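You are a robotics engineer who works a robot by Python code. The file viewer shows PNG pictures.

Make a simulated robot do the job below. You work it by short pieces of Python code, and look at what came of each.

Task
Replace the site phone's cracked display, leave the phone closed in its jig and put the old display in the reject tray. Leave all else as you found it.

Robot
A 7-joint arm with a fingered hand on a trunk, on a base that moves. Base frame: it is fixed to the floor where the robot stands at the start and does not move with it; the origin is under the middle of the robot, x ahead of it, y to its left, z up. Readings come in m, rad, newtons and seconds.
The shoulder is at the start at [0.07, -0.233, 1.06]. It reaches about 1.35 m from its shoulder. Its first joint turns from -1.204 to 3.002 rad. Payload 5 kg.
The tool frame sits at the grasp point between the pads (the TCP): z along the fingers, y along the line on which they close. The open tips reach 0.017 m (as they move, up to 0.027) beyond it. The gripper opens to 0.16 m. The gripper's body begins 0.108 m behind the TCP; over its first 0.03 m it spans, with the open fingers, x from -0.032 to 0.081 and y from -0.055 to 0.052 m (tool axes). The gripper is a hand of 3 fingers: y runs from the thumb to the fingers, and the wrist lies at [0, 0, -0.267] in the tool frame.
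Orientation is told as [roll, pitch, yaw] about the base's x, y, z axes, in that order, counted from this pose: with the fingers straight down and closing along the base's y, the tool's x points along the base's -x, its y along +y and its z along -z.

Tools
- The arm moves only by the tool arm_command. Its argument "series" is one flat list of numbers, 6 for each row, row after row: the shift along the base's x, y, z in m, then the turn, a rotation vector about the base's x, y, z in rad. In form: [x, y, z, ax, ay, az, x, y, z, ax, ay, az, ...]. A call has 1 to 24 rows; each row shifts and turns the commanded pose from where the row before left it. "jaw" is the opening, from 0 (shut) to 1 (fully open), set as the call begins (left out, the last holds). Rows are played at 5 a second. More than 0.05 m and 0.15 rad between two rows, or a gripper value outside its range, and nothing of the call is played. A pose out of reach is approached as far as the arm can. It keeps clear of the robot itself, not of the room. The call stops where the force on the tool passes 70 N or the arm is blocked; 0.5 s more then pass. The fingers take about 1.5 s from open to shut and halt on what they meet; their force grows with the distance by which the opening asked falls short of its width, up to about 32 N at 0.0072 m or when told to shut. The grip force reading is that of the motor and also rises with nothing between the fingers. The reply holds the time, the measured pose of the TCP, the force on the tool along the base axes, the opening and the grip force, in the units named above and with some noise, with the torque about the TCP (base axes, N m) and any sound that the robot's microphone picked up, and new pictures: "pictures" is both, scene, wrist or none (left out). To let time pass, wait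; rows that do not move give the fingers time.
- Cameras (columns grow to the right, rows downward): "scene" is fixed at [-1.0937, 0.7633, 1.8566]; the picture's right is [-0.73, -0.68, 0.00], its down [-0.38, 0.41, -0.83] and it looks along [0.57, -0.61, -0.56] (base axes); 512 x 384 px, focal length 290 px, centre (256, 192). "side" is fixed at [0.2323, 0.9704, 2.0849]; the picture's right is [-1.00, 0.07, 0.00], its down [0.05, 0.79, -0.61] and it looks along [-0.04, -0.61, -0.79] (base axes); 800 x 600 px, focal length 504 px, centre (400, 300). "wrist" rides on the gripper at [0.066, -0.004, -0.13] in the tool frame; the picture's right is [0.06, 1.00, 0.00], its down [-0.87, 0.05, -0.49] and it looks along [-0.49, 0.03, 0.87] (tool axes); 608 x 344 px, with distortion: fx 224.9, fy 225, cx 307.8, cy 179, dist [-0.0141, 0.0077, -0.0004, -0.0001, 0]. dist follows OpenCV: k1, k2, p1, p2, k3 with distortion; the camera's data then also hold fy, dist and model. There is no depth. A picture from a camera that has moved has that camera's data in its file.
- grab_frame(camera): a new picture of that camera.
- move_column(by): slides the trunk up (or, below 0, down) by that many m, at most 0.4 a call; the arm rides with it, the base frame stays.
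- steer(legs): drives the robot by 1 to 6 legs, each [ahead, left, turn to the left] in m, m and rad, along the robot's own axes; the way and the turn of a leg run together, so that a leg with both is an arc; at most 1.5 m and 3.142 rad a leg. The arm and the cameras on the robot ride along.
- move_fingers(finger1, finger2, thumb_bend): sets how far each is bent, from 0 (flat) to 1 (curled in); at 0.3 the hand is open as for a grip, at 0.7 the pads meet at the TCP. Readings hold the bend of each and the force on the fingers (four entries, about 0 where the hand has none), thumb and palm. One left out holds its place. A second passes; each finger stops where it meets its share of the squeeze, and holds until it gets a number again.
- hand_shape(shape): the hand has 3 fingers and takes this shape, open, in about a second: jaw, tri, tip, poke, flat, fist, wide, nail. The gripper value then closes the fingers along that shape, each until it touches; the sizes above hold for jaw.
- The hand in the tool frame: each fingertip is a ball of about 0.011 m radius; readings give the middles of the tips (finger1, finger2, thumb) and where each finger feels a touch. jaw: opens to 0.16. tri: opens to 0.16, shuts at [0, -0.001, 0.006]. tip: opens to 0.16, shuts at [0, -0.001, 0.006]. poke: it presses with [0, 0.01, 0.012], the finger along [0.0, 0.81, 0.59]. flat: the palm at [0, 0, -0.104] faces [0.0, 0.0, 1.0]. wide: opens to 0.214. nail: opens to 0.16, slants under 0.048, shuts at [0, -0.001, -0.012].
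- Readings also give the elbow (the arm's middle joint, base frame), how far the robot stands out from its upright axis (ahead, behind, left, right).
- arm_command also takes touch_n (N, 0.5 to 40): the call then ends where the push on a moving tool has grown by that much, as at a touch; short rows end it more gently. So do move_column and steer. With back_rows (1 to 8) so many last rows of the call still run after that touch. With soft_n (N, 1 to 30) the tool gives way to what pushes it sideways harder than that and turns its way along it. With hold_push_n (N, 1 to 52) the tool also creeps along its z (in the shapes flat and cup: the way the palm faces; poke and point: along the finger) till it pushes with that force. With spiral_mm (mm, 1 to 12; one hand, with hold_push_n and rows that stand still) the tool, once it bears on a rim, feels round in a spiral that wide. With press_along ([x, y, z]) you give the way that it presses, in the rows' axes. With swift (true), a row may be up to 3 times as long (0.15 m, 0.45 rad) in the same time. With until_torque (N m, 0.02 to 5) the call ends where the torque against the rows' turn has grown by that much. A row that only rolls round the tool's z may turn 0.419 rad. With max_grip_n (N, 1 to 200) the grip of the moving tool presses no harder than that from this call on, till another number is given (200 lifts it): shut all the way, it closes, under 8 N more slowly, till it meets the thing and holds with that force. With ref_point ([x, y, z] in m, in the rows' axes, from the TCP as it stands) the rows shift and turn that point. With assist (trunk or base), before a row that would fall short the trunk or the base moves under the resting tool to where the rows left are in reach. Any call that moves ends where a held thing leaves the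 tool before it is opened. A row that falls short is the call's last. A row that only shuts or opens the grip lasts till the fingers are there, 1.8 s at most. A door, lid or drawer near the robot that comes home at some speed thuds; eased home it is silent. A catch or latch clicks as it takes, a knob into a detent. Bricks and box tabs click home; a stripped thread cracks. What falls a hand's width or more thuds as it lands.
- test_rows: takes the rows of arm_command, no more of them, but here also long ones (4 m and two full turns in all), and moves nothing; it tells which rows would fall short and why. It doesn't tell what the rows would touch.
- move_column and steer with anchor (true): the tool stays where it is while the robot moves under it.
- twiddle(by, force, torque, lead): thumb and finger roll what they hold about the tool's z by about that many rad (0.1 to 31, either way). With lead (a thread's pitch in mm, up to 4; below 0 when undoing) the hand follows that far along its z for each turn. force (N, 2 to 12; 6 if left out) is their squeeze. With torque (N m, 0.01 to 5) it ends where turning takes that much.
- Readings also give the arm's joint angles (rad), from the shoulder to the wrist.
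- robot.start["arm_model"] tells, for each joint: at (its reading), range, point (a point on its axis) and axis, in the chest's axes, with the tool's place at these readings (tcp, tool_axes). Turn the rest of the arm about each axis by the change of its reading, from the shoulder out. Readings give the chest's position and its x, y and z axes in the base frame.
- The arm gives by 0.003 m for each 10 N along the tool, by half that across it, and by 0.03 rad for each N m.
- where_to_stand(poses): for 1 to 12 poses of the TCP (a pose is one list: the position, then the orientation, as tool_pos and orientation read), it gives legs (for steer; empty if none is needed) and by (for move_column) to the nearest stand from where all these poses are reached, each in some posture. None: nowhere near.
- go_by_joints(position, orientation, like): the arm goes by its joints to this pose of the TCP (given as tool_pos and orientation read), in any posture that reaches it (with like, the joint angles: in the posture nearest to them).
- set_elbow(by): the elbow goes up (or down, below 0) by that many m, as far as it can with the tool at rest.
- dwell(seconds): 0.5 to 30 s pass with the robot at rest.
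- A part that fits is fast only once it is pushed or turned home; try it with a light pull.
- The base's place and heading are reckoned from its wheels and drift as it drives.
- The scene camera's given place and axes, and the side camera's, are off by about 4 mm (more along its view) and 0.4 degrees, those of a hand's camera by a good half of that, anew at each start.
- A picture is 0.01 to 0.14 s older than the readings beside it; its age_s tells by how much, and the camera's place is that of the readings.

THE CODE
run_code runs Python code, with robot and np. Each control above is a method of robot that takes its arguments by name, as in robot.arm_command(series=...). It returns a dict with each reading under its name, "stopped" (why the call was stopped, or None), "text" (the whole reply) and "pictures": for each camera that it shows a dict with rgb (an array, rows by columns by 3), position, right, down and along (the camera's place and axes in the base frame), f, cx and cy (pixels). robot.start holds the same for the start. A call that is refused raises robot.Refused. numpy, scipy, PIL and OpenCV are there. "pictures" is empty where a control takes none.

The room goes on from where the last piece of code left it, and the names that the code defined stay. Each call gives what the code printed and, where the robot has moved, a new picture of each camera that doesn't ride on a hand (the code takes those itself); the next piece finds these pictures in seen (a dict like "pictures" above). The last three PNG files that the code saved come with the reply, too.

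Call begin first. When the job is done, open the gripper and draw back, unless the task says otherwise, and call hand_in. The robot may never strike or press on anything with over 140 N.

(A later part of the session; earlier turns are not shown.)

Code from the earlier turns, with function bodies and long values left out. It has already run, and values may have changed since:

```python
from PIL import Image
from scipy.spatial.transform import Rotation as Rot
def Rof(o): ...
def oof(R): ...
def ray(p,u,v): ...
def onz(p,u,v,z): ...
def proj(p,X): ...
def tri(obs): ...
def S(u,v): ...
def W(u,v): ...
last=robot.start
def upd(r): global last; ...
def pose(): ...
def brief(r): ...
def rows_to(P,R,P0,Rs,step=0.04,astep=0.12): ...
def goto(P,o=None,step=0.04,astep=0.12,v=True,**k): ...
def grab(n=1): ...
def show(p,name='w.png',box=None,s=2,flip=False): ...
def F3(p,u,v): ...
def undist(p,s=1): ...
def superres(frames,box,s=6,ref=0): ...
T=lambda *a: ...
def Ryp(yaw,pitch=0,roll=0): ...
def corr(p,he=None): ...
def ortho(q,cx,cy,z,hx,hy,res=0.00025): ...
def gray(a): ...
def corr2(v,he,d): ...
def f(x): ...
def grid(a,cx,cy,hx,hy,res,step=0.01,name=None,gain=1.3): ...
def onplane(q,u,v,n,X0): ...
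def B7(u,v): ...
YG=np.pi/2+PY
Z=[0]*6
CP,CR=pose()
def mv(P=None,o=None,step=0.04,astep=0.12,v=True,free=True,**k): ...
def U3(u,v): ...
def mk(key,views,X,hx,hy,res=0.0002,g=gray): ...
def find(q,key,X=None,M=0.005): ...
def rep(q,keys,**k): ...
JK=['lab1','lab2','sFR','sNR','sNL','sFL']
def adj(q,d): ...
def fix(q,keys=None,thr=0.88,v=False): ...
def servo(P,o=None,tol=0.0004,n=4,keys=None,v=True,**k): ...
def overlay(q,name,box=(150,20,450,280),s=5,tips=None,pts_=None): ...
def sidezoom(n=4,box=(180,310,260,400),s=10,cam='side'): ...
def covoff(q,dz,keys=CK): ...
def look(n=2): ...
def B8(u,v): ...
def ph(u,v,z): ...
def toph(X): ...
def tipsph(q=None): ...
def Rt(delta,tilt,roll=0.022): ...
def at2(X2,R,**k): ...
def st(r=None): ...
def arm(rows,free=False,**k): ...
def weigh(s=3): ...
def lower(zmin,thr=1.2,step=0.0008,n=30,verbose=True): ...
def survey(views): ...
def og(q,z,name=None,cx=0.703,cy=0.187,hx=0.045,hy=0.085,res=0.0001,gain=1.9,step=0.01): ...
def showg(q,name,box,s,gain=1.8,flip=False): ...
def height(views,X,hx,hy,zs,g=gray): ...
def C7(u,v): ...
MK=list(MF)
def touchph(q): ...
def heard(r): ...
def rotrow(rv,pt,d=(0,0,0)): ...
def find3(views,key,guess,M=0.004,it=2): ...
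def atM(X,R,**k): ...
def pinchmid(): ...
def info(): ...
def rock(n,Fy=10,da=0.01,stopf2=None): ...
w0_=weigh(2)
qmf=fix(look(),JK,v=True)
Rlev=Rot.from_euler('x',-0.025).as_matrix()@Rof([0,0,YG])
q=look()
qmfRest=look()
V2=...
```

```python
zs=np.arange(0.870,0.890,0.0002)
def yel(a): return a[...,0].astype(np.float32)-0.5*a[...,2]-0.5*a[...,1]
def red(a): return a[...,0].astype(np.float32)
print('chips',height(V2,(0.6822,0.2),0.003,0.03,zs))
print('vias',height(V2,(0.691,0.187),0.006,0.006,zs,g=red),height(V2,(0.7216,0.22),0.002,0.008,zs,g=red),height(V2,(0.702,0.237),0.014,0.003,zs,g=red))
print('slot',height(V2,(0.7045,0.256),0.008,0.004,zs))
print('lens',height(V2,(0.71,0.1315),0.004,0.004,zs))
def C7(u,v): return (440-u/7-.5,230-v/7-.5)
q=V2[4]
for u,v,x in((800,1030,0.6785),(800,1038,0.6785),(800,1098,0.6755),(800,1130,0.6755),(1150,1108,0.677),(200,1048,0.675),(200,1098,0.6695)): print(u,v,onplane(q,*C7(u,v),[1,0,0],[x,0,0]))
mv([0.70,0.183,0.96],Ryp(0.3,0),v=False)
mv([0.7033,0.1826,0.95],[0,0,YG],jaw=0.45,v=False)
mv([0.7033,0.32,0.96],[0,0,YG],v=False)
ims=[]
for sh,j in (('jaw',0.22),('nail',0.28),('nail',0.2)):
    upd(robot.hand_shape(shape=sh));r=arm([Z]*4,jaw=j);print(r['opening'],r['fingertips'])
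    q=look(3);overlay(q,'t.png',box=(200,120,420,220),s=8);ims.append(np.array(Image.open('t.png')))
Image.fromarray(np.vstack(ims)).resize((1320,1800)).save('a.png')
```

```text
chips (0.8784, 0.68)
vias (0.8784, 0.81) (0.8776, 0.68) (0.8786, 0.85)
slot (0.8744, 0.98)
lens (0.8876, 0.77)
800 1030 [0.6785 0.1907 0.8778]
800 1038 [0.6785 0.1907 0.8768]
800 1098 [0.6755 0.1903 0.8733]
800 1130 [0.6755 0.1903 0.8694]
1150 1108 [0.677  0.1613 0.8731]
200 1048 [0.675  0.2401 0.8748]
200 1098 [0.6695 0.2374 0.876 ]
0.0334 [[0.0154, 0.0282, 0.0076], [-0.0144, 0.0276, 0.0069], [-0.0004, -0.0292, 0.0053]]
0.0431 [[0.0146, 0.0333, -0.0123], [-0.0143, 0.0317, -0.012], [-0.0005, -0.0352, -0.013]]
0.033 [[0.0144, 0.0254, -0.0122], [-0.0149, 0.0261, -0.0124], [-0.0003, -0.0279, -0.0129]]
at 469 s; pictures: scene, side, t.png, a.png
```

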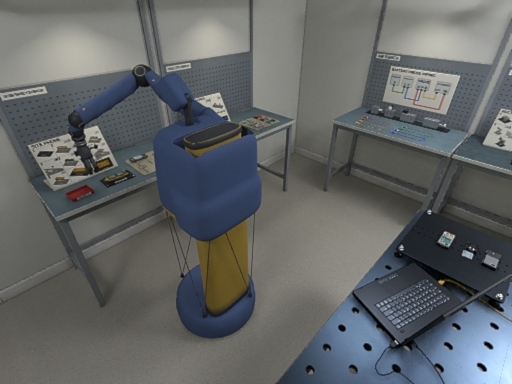

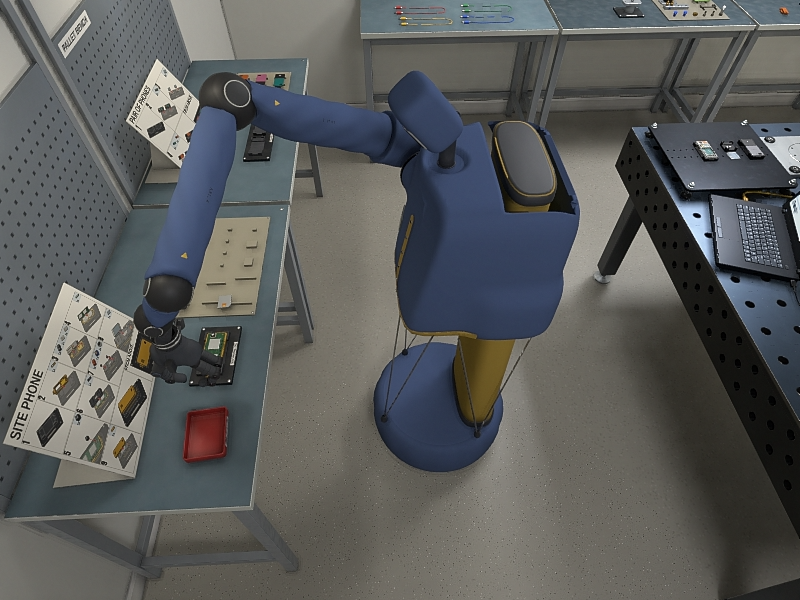

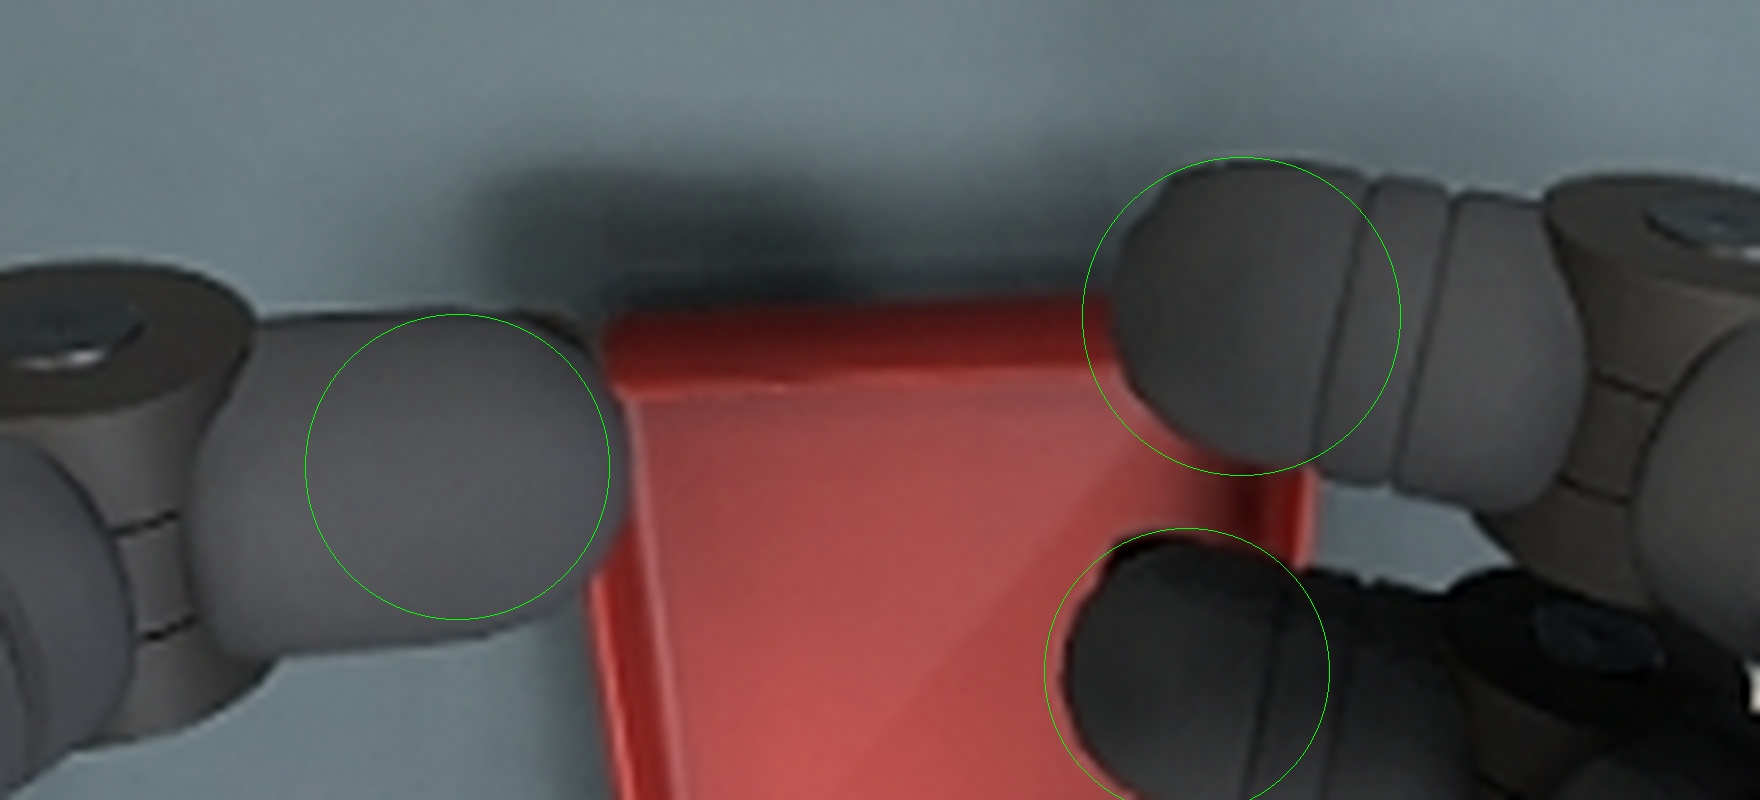

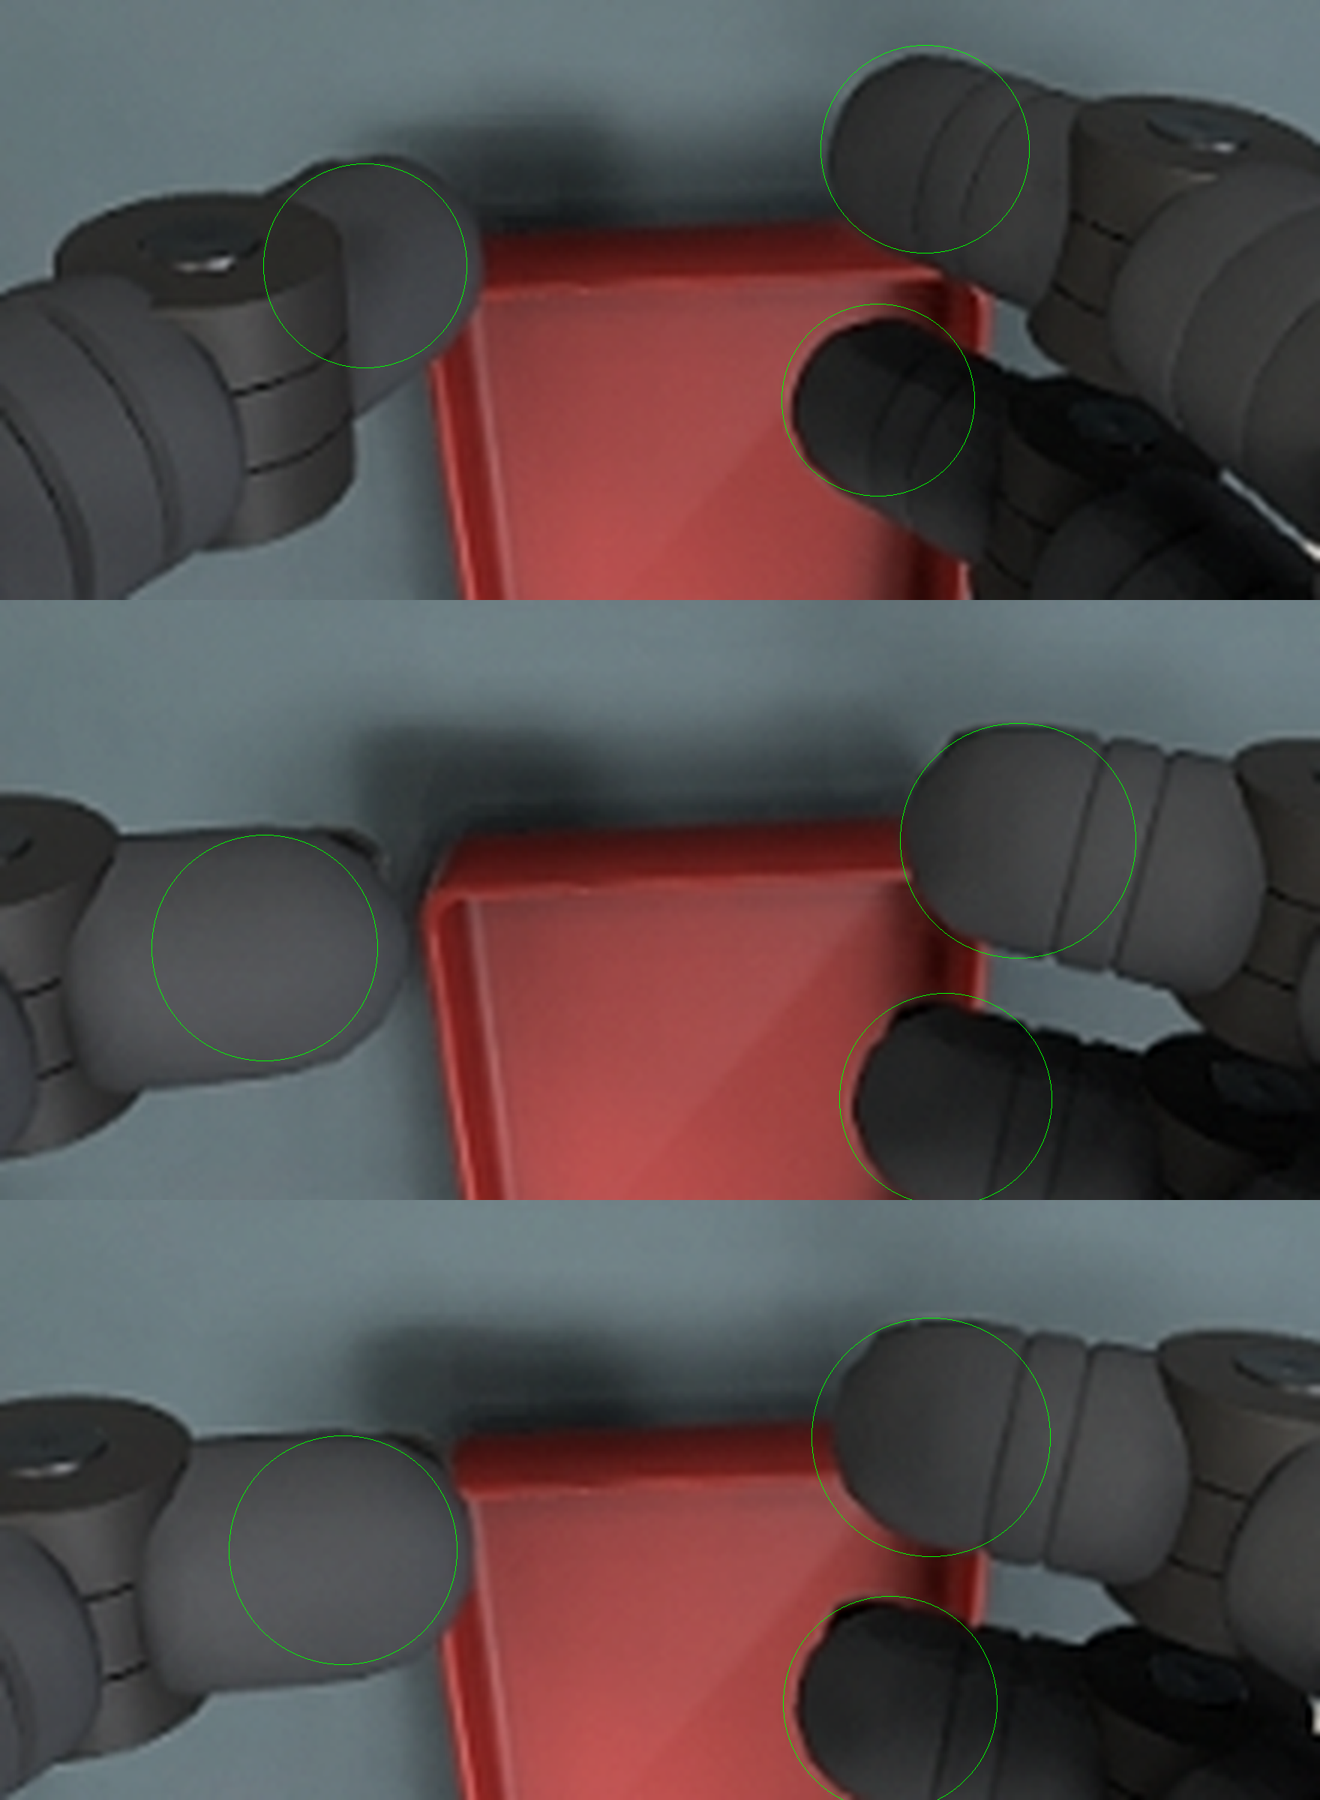

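```python
import inspect
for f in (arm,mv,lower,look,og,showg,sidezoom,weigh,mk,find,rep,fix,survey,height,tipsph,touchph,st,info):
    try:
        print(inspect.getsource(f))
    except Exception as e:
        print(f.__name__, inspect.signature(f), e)
print(CP,CR)
q=look('now')
```

```text
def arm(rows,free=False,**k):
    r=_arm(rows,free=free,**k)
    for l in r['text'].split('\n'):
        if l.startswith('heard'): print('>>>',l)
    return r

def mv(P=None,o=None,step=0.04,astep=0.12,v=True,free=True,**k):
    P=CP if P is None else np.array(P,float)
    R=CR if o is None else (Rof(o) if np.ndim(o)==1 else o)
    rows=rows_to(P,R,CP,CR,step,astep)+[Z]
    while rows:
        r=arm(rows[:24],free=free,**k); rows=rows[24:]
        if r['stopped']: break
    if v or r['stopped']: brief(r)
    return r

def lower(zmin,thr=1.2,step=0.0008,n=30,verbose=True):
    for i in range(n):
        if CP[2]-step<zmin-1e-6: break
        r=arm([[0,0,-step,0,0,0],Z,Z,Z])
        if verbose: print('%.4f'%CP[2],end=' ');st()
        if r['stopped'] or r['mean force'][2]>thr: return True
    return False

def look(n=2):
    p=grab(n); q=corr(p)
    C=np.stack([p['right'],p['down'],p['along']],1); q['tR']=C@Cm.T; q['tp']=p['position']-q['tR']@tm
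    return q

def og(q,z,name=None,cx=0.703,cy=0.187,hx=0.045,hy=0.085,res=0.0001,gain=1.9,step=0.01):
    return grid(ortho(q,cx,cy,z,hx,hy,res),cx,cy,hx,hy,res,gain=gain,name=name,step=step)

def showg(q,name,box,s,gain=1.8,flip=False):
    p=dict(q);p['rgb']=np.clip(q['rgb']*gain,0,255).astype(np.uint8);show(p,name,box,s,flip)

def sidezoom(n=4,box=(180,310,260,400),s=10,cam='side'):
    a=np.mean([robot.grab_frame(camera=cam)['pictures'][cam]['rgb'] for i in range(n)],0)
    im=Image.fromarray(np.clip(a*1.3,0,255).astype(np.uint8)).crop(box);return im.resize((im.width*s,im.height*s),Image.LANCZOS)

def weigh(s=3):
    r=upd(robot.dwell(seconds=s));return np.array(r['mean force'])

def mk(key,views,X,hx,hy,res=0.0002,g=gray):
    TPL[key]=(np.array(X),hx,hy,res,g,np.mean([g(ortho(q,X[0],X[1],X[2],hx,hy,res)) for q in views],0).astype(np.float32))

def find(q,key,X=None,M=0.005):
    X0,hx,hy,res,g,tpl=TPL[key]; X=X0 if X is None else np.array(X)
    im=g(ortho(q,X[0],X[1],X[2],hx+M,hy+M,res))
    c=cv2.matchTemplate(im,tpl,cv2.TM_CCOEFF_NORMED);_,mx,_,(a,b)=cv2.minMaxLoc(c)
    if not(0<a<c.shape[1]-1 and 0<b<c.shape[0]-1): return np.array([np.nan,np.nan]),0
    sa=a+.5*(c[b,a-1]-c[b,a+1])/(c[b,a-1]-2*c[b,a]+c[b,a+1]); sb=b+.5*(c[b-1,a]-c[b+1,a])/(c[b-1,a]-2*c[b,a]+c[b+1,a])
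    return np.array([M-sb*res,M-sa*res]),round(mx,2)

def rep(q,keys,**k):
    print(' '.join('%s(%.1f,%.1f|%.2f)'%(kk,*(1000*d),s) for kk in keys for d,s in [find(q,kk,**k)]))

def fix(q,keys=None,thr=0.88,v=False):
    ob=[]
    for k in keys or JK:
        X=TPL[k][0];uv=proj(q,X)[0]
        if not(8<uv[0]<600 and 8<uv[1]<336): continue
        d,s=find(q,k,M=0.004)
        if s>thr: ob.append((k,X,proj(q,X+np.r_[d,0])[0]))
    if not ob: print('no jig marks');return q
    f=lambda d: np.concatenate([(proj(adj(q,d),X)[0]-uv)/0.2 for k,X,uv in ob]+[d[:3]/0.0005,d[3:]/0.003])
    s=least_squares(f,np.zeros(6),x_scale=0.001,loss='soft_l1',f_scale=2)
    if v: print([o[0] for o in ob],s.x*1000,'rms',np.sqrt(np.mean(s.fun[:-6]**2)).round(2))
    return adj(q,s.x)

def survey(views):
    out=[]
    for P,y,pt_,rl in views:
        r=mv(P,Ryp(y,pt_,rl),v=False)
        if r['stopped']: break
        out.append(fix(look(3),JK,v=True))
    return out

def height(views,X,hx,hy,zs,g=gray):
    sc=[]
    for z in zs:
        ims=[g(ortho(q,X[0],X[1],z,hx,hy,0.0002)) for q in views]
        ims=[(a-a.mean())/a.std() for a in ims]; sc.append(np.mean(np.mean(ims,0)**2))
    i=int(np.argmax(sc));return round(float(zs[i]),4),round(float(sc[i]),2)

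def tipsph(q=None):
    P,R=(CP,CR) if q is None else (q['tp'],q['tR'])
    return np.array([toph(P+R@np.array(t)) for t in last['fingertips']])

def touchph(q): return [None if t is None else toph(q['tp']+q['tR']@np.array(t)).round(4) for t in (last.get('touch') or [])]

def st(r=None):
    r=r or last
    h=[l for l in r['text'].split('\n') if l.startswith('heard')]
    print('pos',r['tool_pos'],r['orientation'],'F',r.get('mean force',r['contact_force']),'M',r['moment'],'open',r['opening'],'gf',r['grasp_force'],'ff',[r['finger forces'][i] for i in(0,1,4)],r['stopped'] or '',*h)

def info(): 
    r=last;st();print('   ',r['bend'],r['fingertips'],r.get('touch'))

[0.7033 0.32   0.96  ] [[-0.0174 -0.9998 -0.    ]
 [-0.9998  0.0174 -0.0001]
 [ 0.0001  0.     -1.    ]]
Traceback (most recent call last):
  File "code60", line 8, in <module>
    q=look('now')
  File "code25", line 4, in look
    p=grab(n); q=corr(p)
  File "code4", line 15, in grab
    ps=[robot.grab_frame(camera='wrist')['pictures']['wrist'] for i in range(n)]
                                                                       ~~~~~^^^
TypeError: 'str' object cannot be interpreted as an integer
at 469 s; pictures: none, as the robot has not moved
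```

```python
q=look(2)
showg(q,'w.png',(0,0,608,344),2,gain=1.5)
sidezoom(4,(60,250,420,480),4).save('s.png')
print(len(V2))
for v in V2: print(v['tp'].round(3), v['position'].round(3))
og(V2[0],0.8782,'b0.png')
```

```text
5
[0.702 0.161 0.919] [0.704 0.144 1.056]
[0.702 0.192 0.916] [0.703 0.129 1.039]
[0.7  0.19 0.94] [0.673 0.165 1.073]
[0.698 0.184 0.926] [0.689 0.182 1.064]
[0.709 0.183 0.92 ] [0.587 0.181 0.986]
at 469 s; pictures: w.png, s.png, b0.png
```

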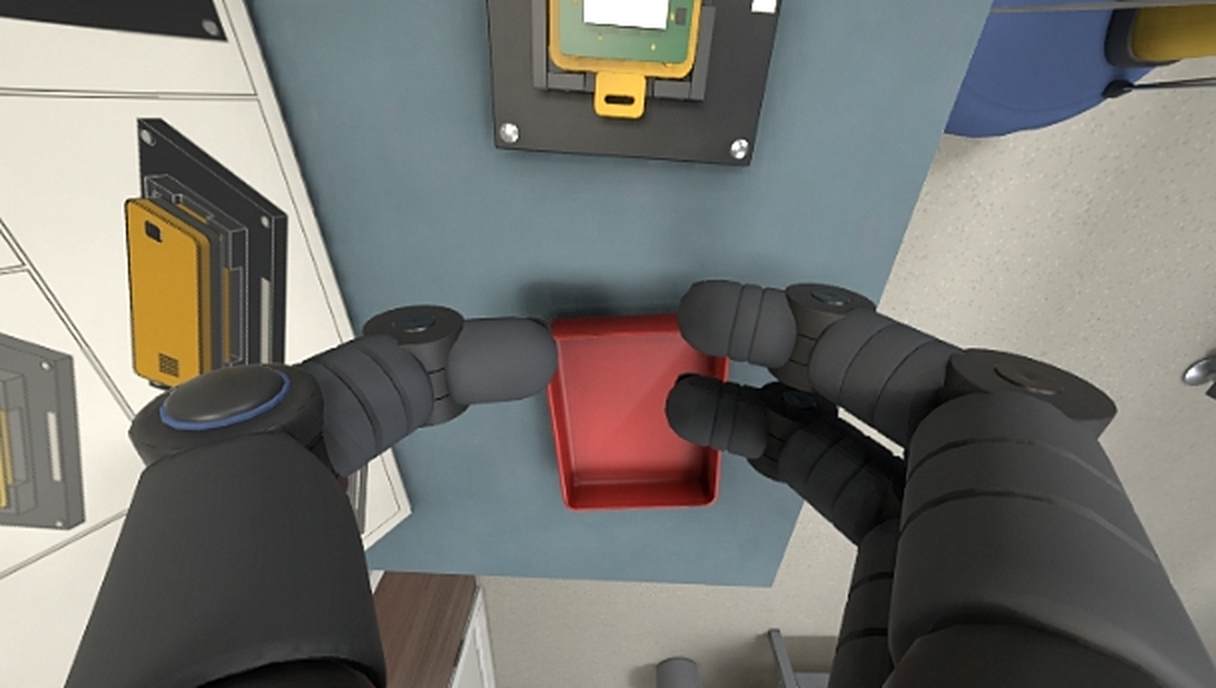

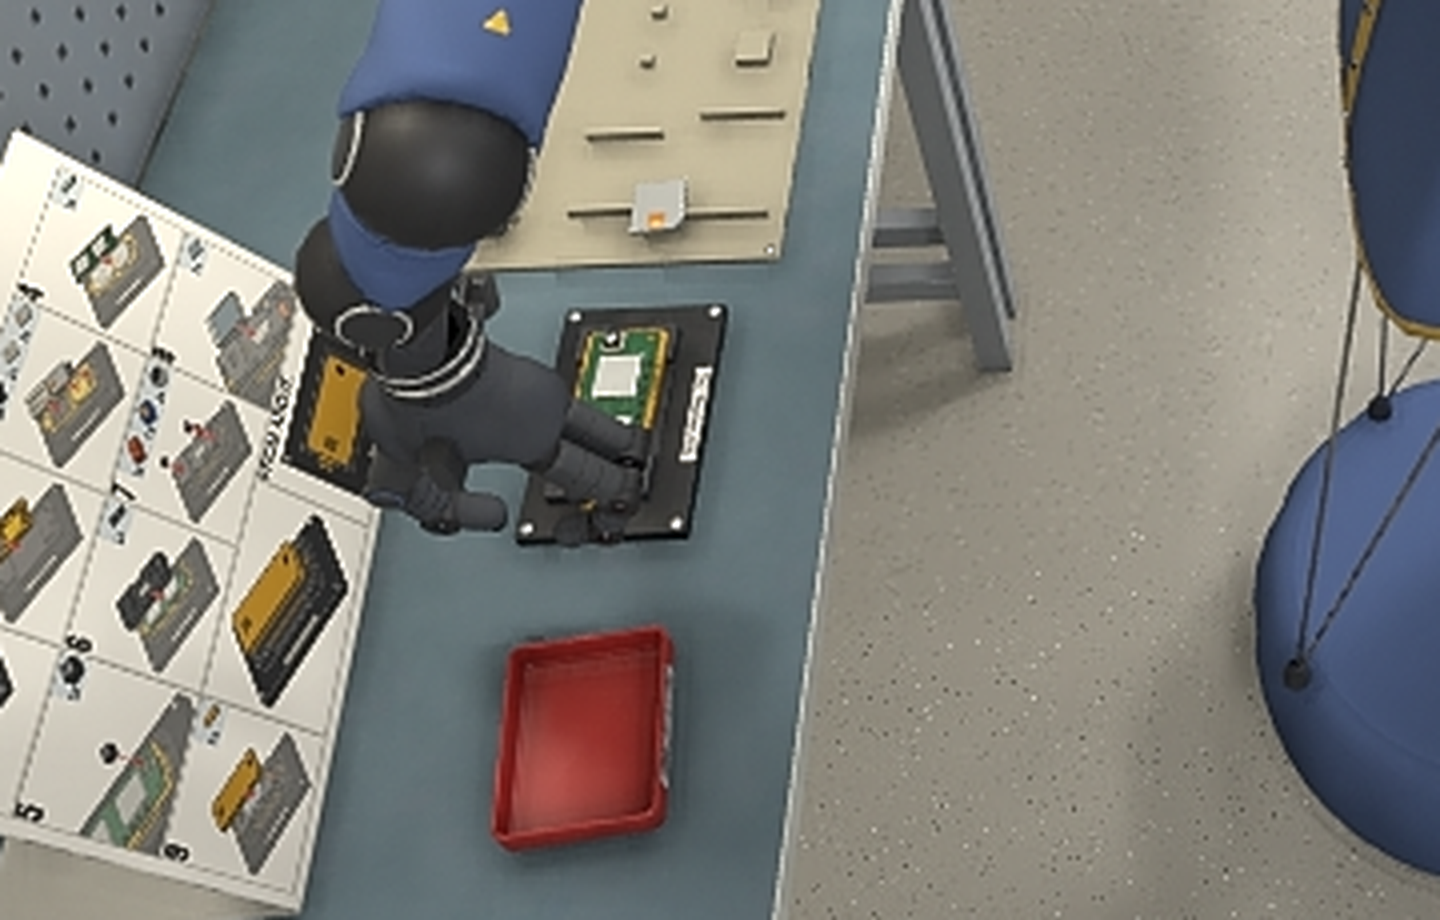

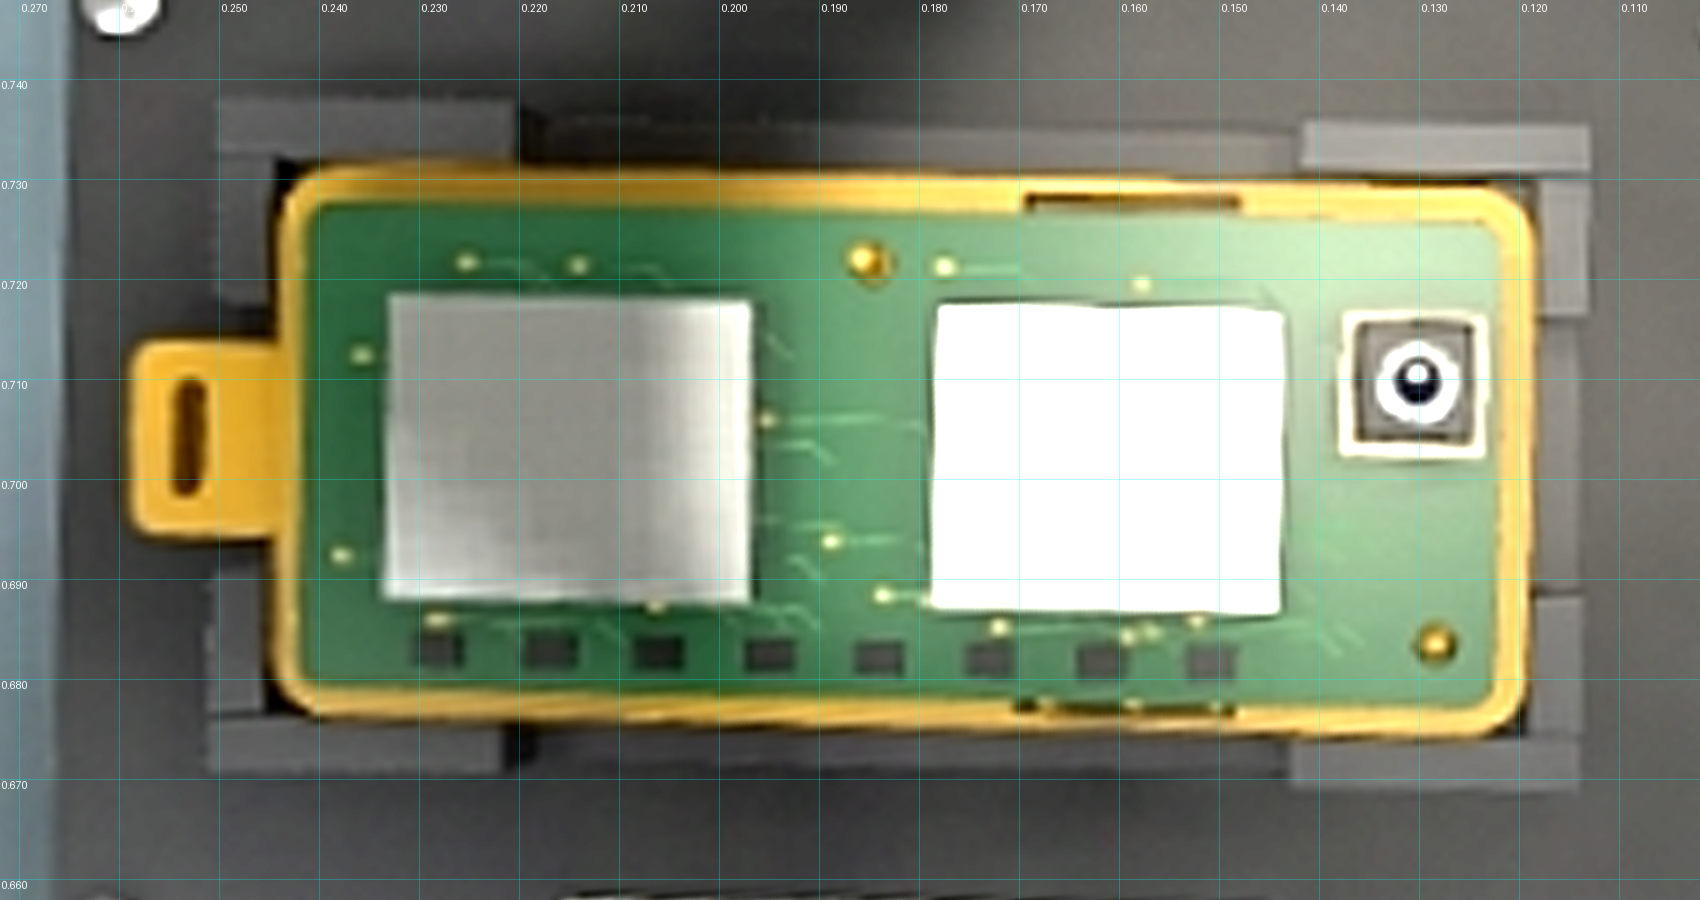

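```python
showg(V2[4],'b1.png',(100,40,520,280),4,gain=1.8)
showg(V2[1],'b2.png',(180,0,440,300),4,gain=1.6)
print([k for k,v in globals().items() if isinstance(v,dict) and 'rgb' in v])
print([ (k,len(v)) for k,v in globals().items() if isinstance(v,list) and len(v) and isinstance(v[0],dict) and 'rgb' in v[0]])
import glob,os
print(sorted(glob.glob('*.png')))
```

```text
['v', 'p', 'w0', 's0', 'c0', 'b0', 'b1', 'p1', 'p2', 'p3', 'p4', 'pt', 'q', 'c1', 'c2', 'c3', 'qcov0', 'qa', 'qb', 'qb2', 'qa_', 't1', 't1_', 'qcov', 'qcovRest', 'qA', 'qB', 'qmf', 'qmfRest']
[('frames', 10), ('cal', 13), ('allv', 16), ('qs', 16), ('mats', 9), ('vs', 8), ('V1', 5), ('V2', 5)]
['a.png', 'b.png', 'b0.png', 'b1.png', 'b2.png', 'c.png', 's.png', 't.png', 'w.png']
at 469 s; pictures: b1.png, b2.png
```

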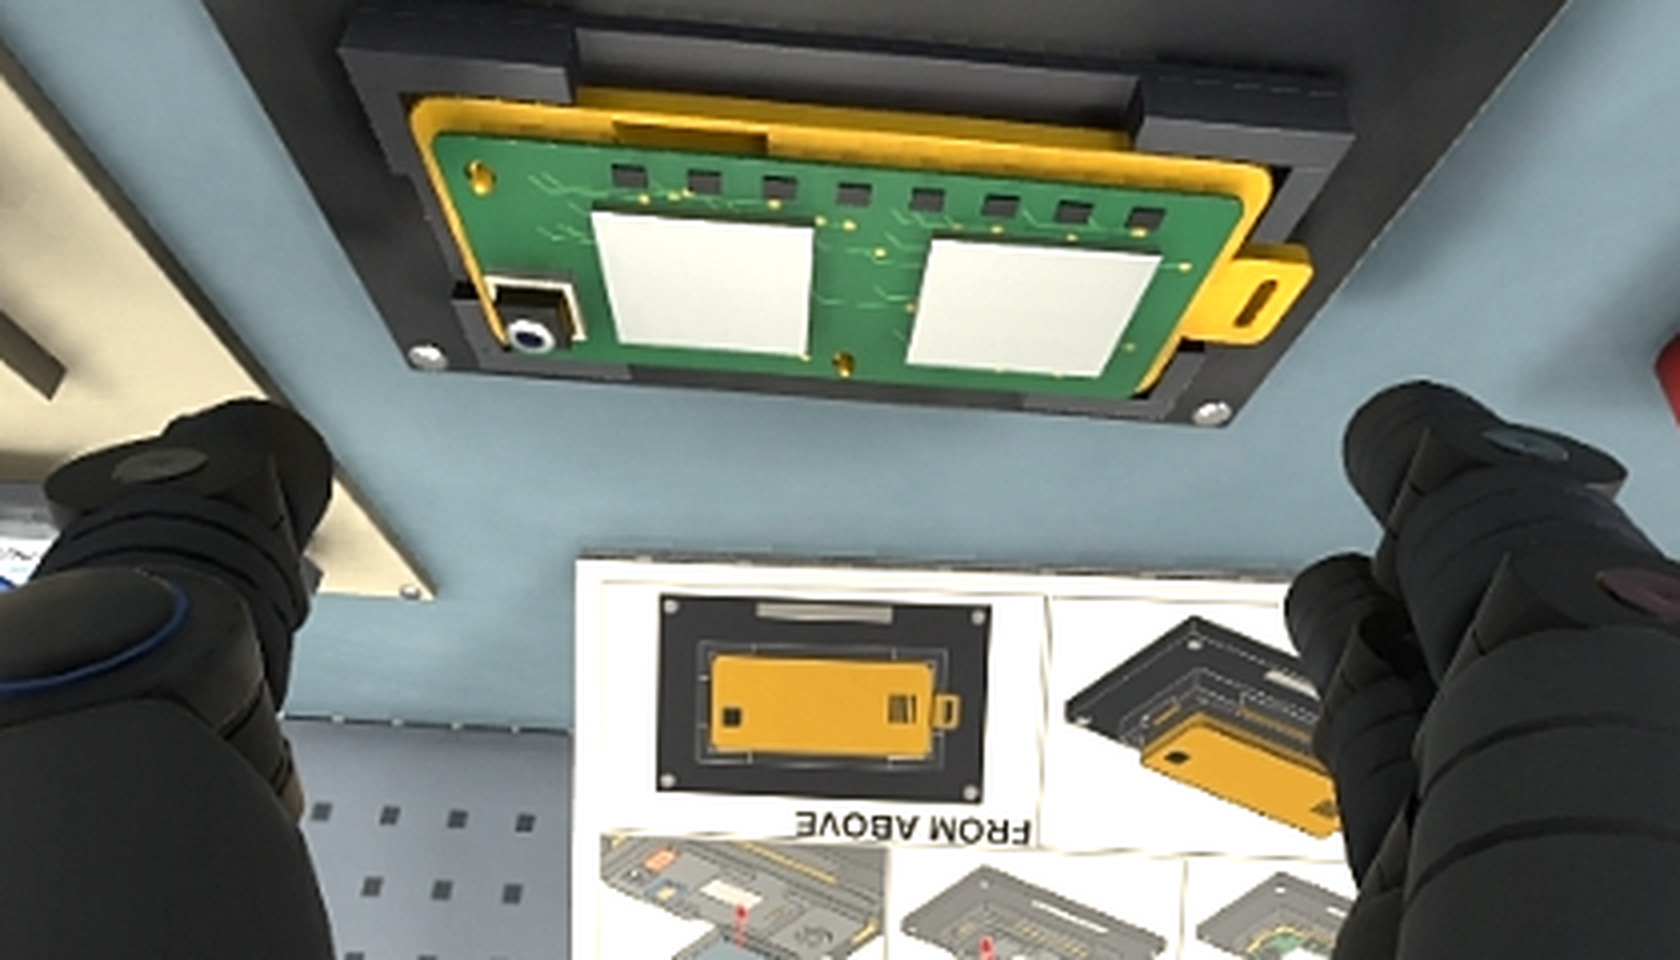

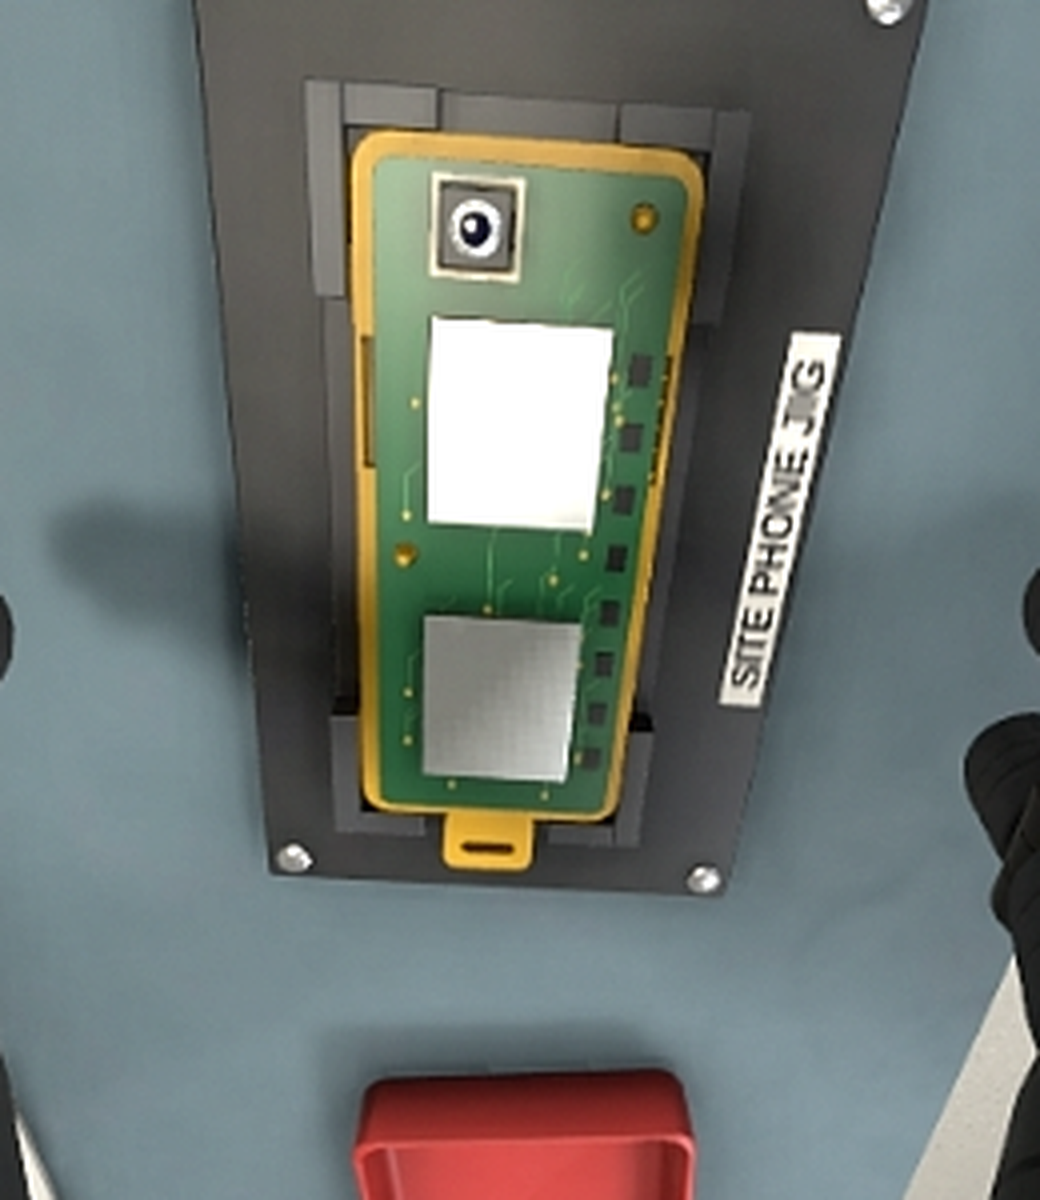

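```python
for j in (0.26,0.28,0.30,0.31,0.32):
    r=arm([Z]*4,jaw=j); print(j,r['opening'],r['bend'],r['fingertips'])
r=arm([Z]*4,jaw=0.30)
mv([0.7033,0.32,0.862],[0,0,YG])
lower(0.848,thr=2.0,step=0.001)
info()
print(last['text'])
```

```text
0.26 0.0405 [0.64, 0.64, 0.5] [[0.0145, 0.0307, -0.012], [-0.0146, 0.0307, -0.0114], [0.0001, -0.0333, -0.0126]]
0.28 0.0431 [0.63, 0.63, 0.5] [[0.0152, 0.0325, -0.0117], [-0.0154, 0.033, -0.0117], [-0.0005, -0.0343, -0.0147]]
0.3 0.0481 [0.62, 0.62, 0.46] [[0.015, 0.0336, -0.0125], [-0.0142, 0.0338, -0.0119], [-0.0001, -0.0364, -0.0144]]
0.31 0.0494 [0.61, 0.61, 0.47] [[0.0158, 0.035, -0.0108], [-0.0147, 0.0364, -0.01], [0.0001, -0.0368, -0.0115]]
0.32 0.0507 [0.6, 0.6, 0.46] [[0.0141, 0.0368, -0.0092], [-0.0151, 0.0362, -0.0092], [0.0008, -0.0378, -0.011]]
t 476.8 pos [0.7021, 0.3212, 0.8615] ori [0.001, 0.002, 1.555] F [0.3, 0.2, -0.2] M [0.01, -0.02, 0.01] open 0.0488 gf 0.1 stop None
0.8610 pos [0.7021, 0.3218, 0.8615] [0.001, 0.002, 1.553] F [-0.25, 0.18, 0.08] M [0.02, -0.04, 0.0] open 0.0488 gf 0.1 ff [0.0, 0.0, 0.0] 
0.8600 pos [0.702, 0.3219, 0.8602] [0.001, 0.002, 1.553] F [-0.01, -0.05, -0.03] M [0.0, 0.02, 0.04] open 0.0488 gf 0.0 ff [0.1, 0.1, 0.1] 
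0.8590 pos [0.7033, 0.3212, 0.859] [0.001, 0.002, 1.553] F [0.04, 0.27, -0.23] M [-0.02, 0.04, 0.0] open 0.0488 gf 0.0 ff [0.1, 0.0, 0.0] 
0.8580 pos [0.703, 0.3201, 0.8585] [0.001, 0.002, 1.553] F [0.32, 0.29, -0.59] M [-0.02, -0.01, 0.01] open 0.0488 gf 0.0 ff [0.0, 0.1, 0.0] 
0.8570 pos [0.703, 0.3201, 0.8559] [0.001, 0.002, 1.553] F [0.21, -0.14, -0.18] M [0.01, -0.01, -0.02] open 0.0488 gf 0.0 ff [0.0, 0.1, 0.0] 
0.8560 pos [0.703, 0.3201, 0.856] [0.001, 0.002, 1.553] F [0.39, 0.17, 0.19] M [-0.01, 0.03, 0.0] open 0.0488 gf 0.0 ff [0.1, 0.0, 0.0] 
0.8550 pos [0.7022, 0.3206, 0.8558] [0.001, 0.002, 1.553] F [0.37, -0.07, -0.2] M [-0.03, 0.02, -0.01] open 0.0488 gf 0.1 ff [0.0, 0.0, 0.1] 
0.8540 pos [0.7028, 0.321, 0.8545] [0.001, 0.002, 1.553] F [-0.19, 0.03, -0.14] M [0.02, 0.04, 0.02] open 0.0488 gf 0.0 ff [0.0, 0.1, 0.0] 
0.8530 pos [0.7029, 0.3212, 0.8531] [0.001, 0.002, 1.553] F [0.2, -0.18, 0.02] M [0.02, 0.01, -0.02] open 0.0488 gf 0.0 ff [0.0, 0.1, 0.0] 
0.8520 pos [0.7028, 0.3209, 0.8524] [0.001, 0.002, 1.553] F [-0.06, 0.17, 0.09] M [0.02, 0.03, 0.0] open 0.0488 gf 0.0 ff [0.0, 0.0, 0.0] 
0.8510 pos [0.7036, 0.3212, 0.8516] [0.001, 0.002, 1.553] F [-0.4, 0.42, 0.31] M [0.02, 0.02, 0.08] open 0.0488 gf 0.1 ff [0.1, 0.0, 0.1] 
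0.8500 pos [0.7029, 0.3202, 0.851] [0.001, 0.002, 1.553] F [-0.42, -0.15, 0.21] M [0.0, 0.01, -0.03] open 0.0488 gf 0.0 ff [0.1, 0.0, 0.0] 
0.8490 pos [0.7031, 0.3211, 0.85] [0.003, 0.002, 1.553] F [0.1, -0.17, 0.67] M [-0.01, 0.02, -0.02] open 0.0484 gf 0.1 ff [1.3, 0.5, 0.0] 
pos [0.7031, 0.3211, 0.85] [0.003, 0.002, 1.553] F [0.1, -0.17, 0.67] M [-0.01, 0.02, -0.02] open 0.0484 gf 0.1 ff [1.3, 0.5, 0.0] 
    [0.62, 0.62, 0.46] [[0.0149, 0.0342, -0.012], [-0.0145, 0.0345, -0.0117], [0.0005, -0.0359, -0.0133]] [[0.0125, 0.0282, -0.0016], [-0.0176, 0.0293, -0.0003], None]
time_s: 488.8
tool_pos: [0.7031, 0.3211, 0.85]
orientation: [0.003, 0.002, 1.553]
contact_force: [0.2, -0.2, 1.0]
mean force: [0.1, -0.17, 0.67]
moment: [-0.01, 0.02, -0.02]
opening: 0.0484
grasp_force: 0.1
shape: nail
bend: [0.62, 0.62, 0.46]
finger forces: [1.3, 0.5, 0.0, 0.0, 0.0, 0.0]
fingertips: [[0.0149, 0.0342, -0.012], [-0.0145, 0.0345, -0.0117], [0.0005, -0.0359, -0.0133]]
touch: [[0.0125, 0.0282, -0.0016], [-0.0176, 0.0293, -0.0003], -]
joint angles: [1.967, -0.267, -2.112, 1.417, -0.981, 0.468, 0.168]
elbow: [0.5709, -0.0519, 1.4001]
joints allow a turn about the tool's z of: [2.967, -1.571]
trunk travel left (down, up): [-0.602, 0.338]
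robot x, y, heading: [0.0037, -0.0009, -0.004]
stands out: [0.797, 0.28, 0.37, 0.318]
chest position: [0.0064, 0.0004, 1.2107]
chest axes: [[1.0, 0.0, -0.0047], [0.0, 1.0, 0.0001], [0.0047, -0.0001, 1.0]]
at 489 s; pictures: scene, side
```

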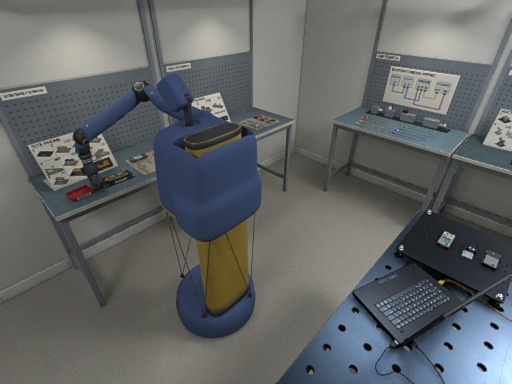

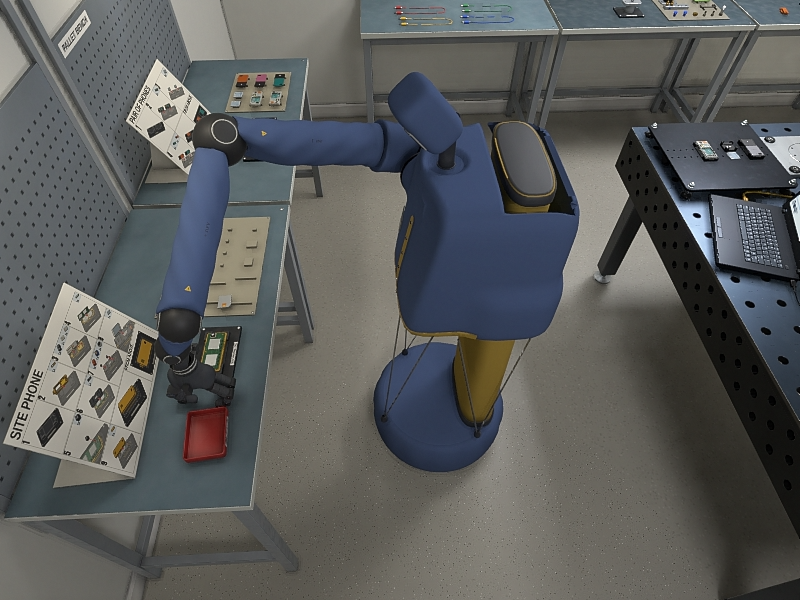

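```python
for i in range(3):
    r=arm([[0,0,-0.0007,0,0,0],Z,Z,Z]); info()
    if r['mean force'][2]>6: break
T=[];F=[]
for i in range(5):
    r=upd(robot.dwell(seconds=0.5)); F.append(r['fingertips']); T.append([t if t is not None else [np.nan]*3 for t in r['touch']])
print(np.mean(F,0).round(4));print(np.mean(T,0).round(4))
q=look(3); showg(q,'w.png',(180,100,440,260),6,gain=2.0)
mv([0.7033,0.32,0.90],[0,0,YG])
```

```text
pos [0.703, 0.3211, 0.85] [0.003, 0.003, 1.553] F [0.25, -0.03, 1.84] M [-0.02, 0.04, 0.02] open 0.048 gf 0.1 ff [1.0, 0.7, 0.0] 
    [0.62, 0.62, 0.46] [[0.0149, 0.0342, -0.012], [-0.0145, 0.0345, -0.0117], [0.0005, -0.0359, -0.0133]] [[0.013, 0.0297, 0.0001], [-0.018, 0.0288, -0.0012], None]
pos [0.7033, 0.3213, 0.8497] [0.004, 0.004, 1.557] F [-0.15, -0.4, 3.01] M [0.06, 0.07, 0.06] open 0.0487 gf 0.1 ff [1.0, 2.3, 0.2] 
    [0.62, 0.62, 0.46] [[0.0146, 0.0347, -0.0126], [-0.0145, 0.0345, -0.0117], [0.0005, -0.0359, -0.0133]] [[0.0145, 0.0287, -0.0008], [-0.0154, 0.0292, -0.0014], None]
pos [0.7033, 0.3212, 0.8496] [0.005, 0.004, 1.555] F [-0.91, 1.18, 5.78] M [0.0, 0.16, 0.01] open 0.0487 gf 0.1 ff [3.0, 2.4, 0.5] 
    [0.62, 0.62, 0.46] [[0.0146, 0.0347, -0.0126], [-0.0145, 0.0345, -0.0117], [0.0005, -0.0359, -0.0133]] [[0.0132, 0.029, -0.0015], [-0.0162, 0.0284, -0.0011], [-0.0017, -0.0338, -0.0002]]
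[[ 0.0147  0.0351 -0.0112]
 [-0.0152  0.0346 -0.011 ]
 [ 0.0005 -0.0359 -0.0133]]
[[ 0.0141  0.0291 -0.0005]
 [-0.0161  0.029  -0.0006]
 [-0.001  -0.0308 -0.0008]]
t 494.9 pos [0.7031, 0.3196, 0.9001] ori [0.002, 0.004, 1.557] F [0.8, 0.5, -0.4] M [0.0, 0.04, -0.01] open 0.0488 gf 0.1 stop None
at 495 s; pictures: scene, side, w.png
```

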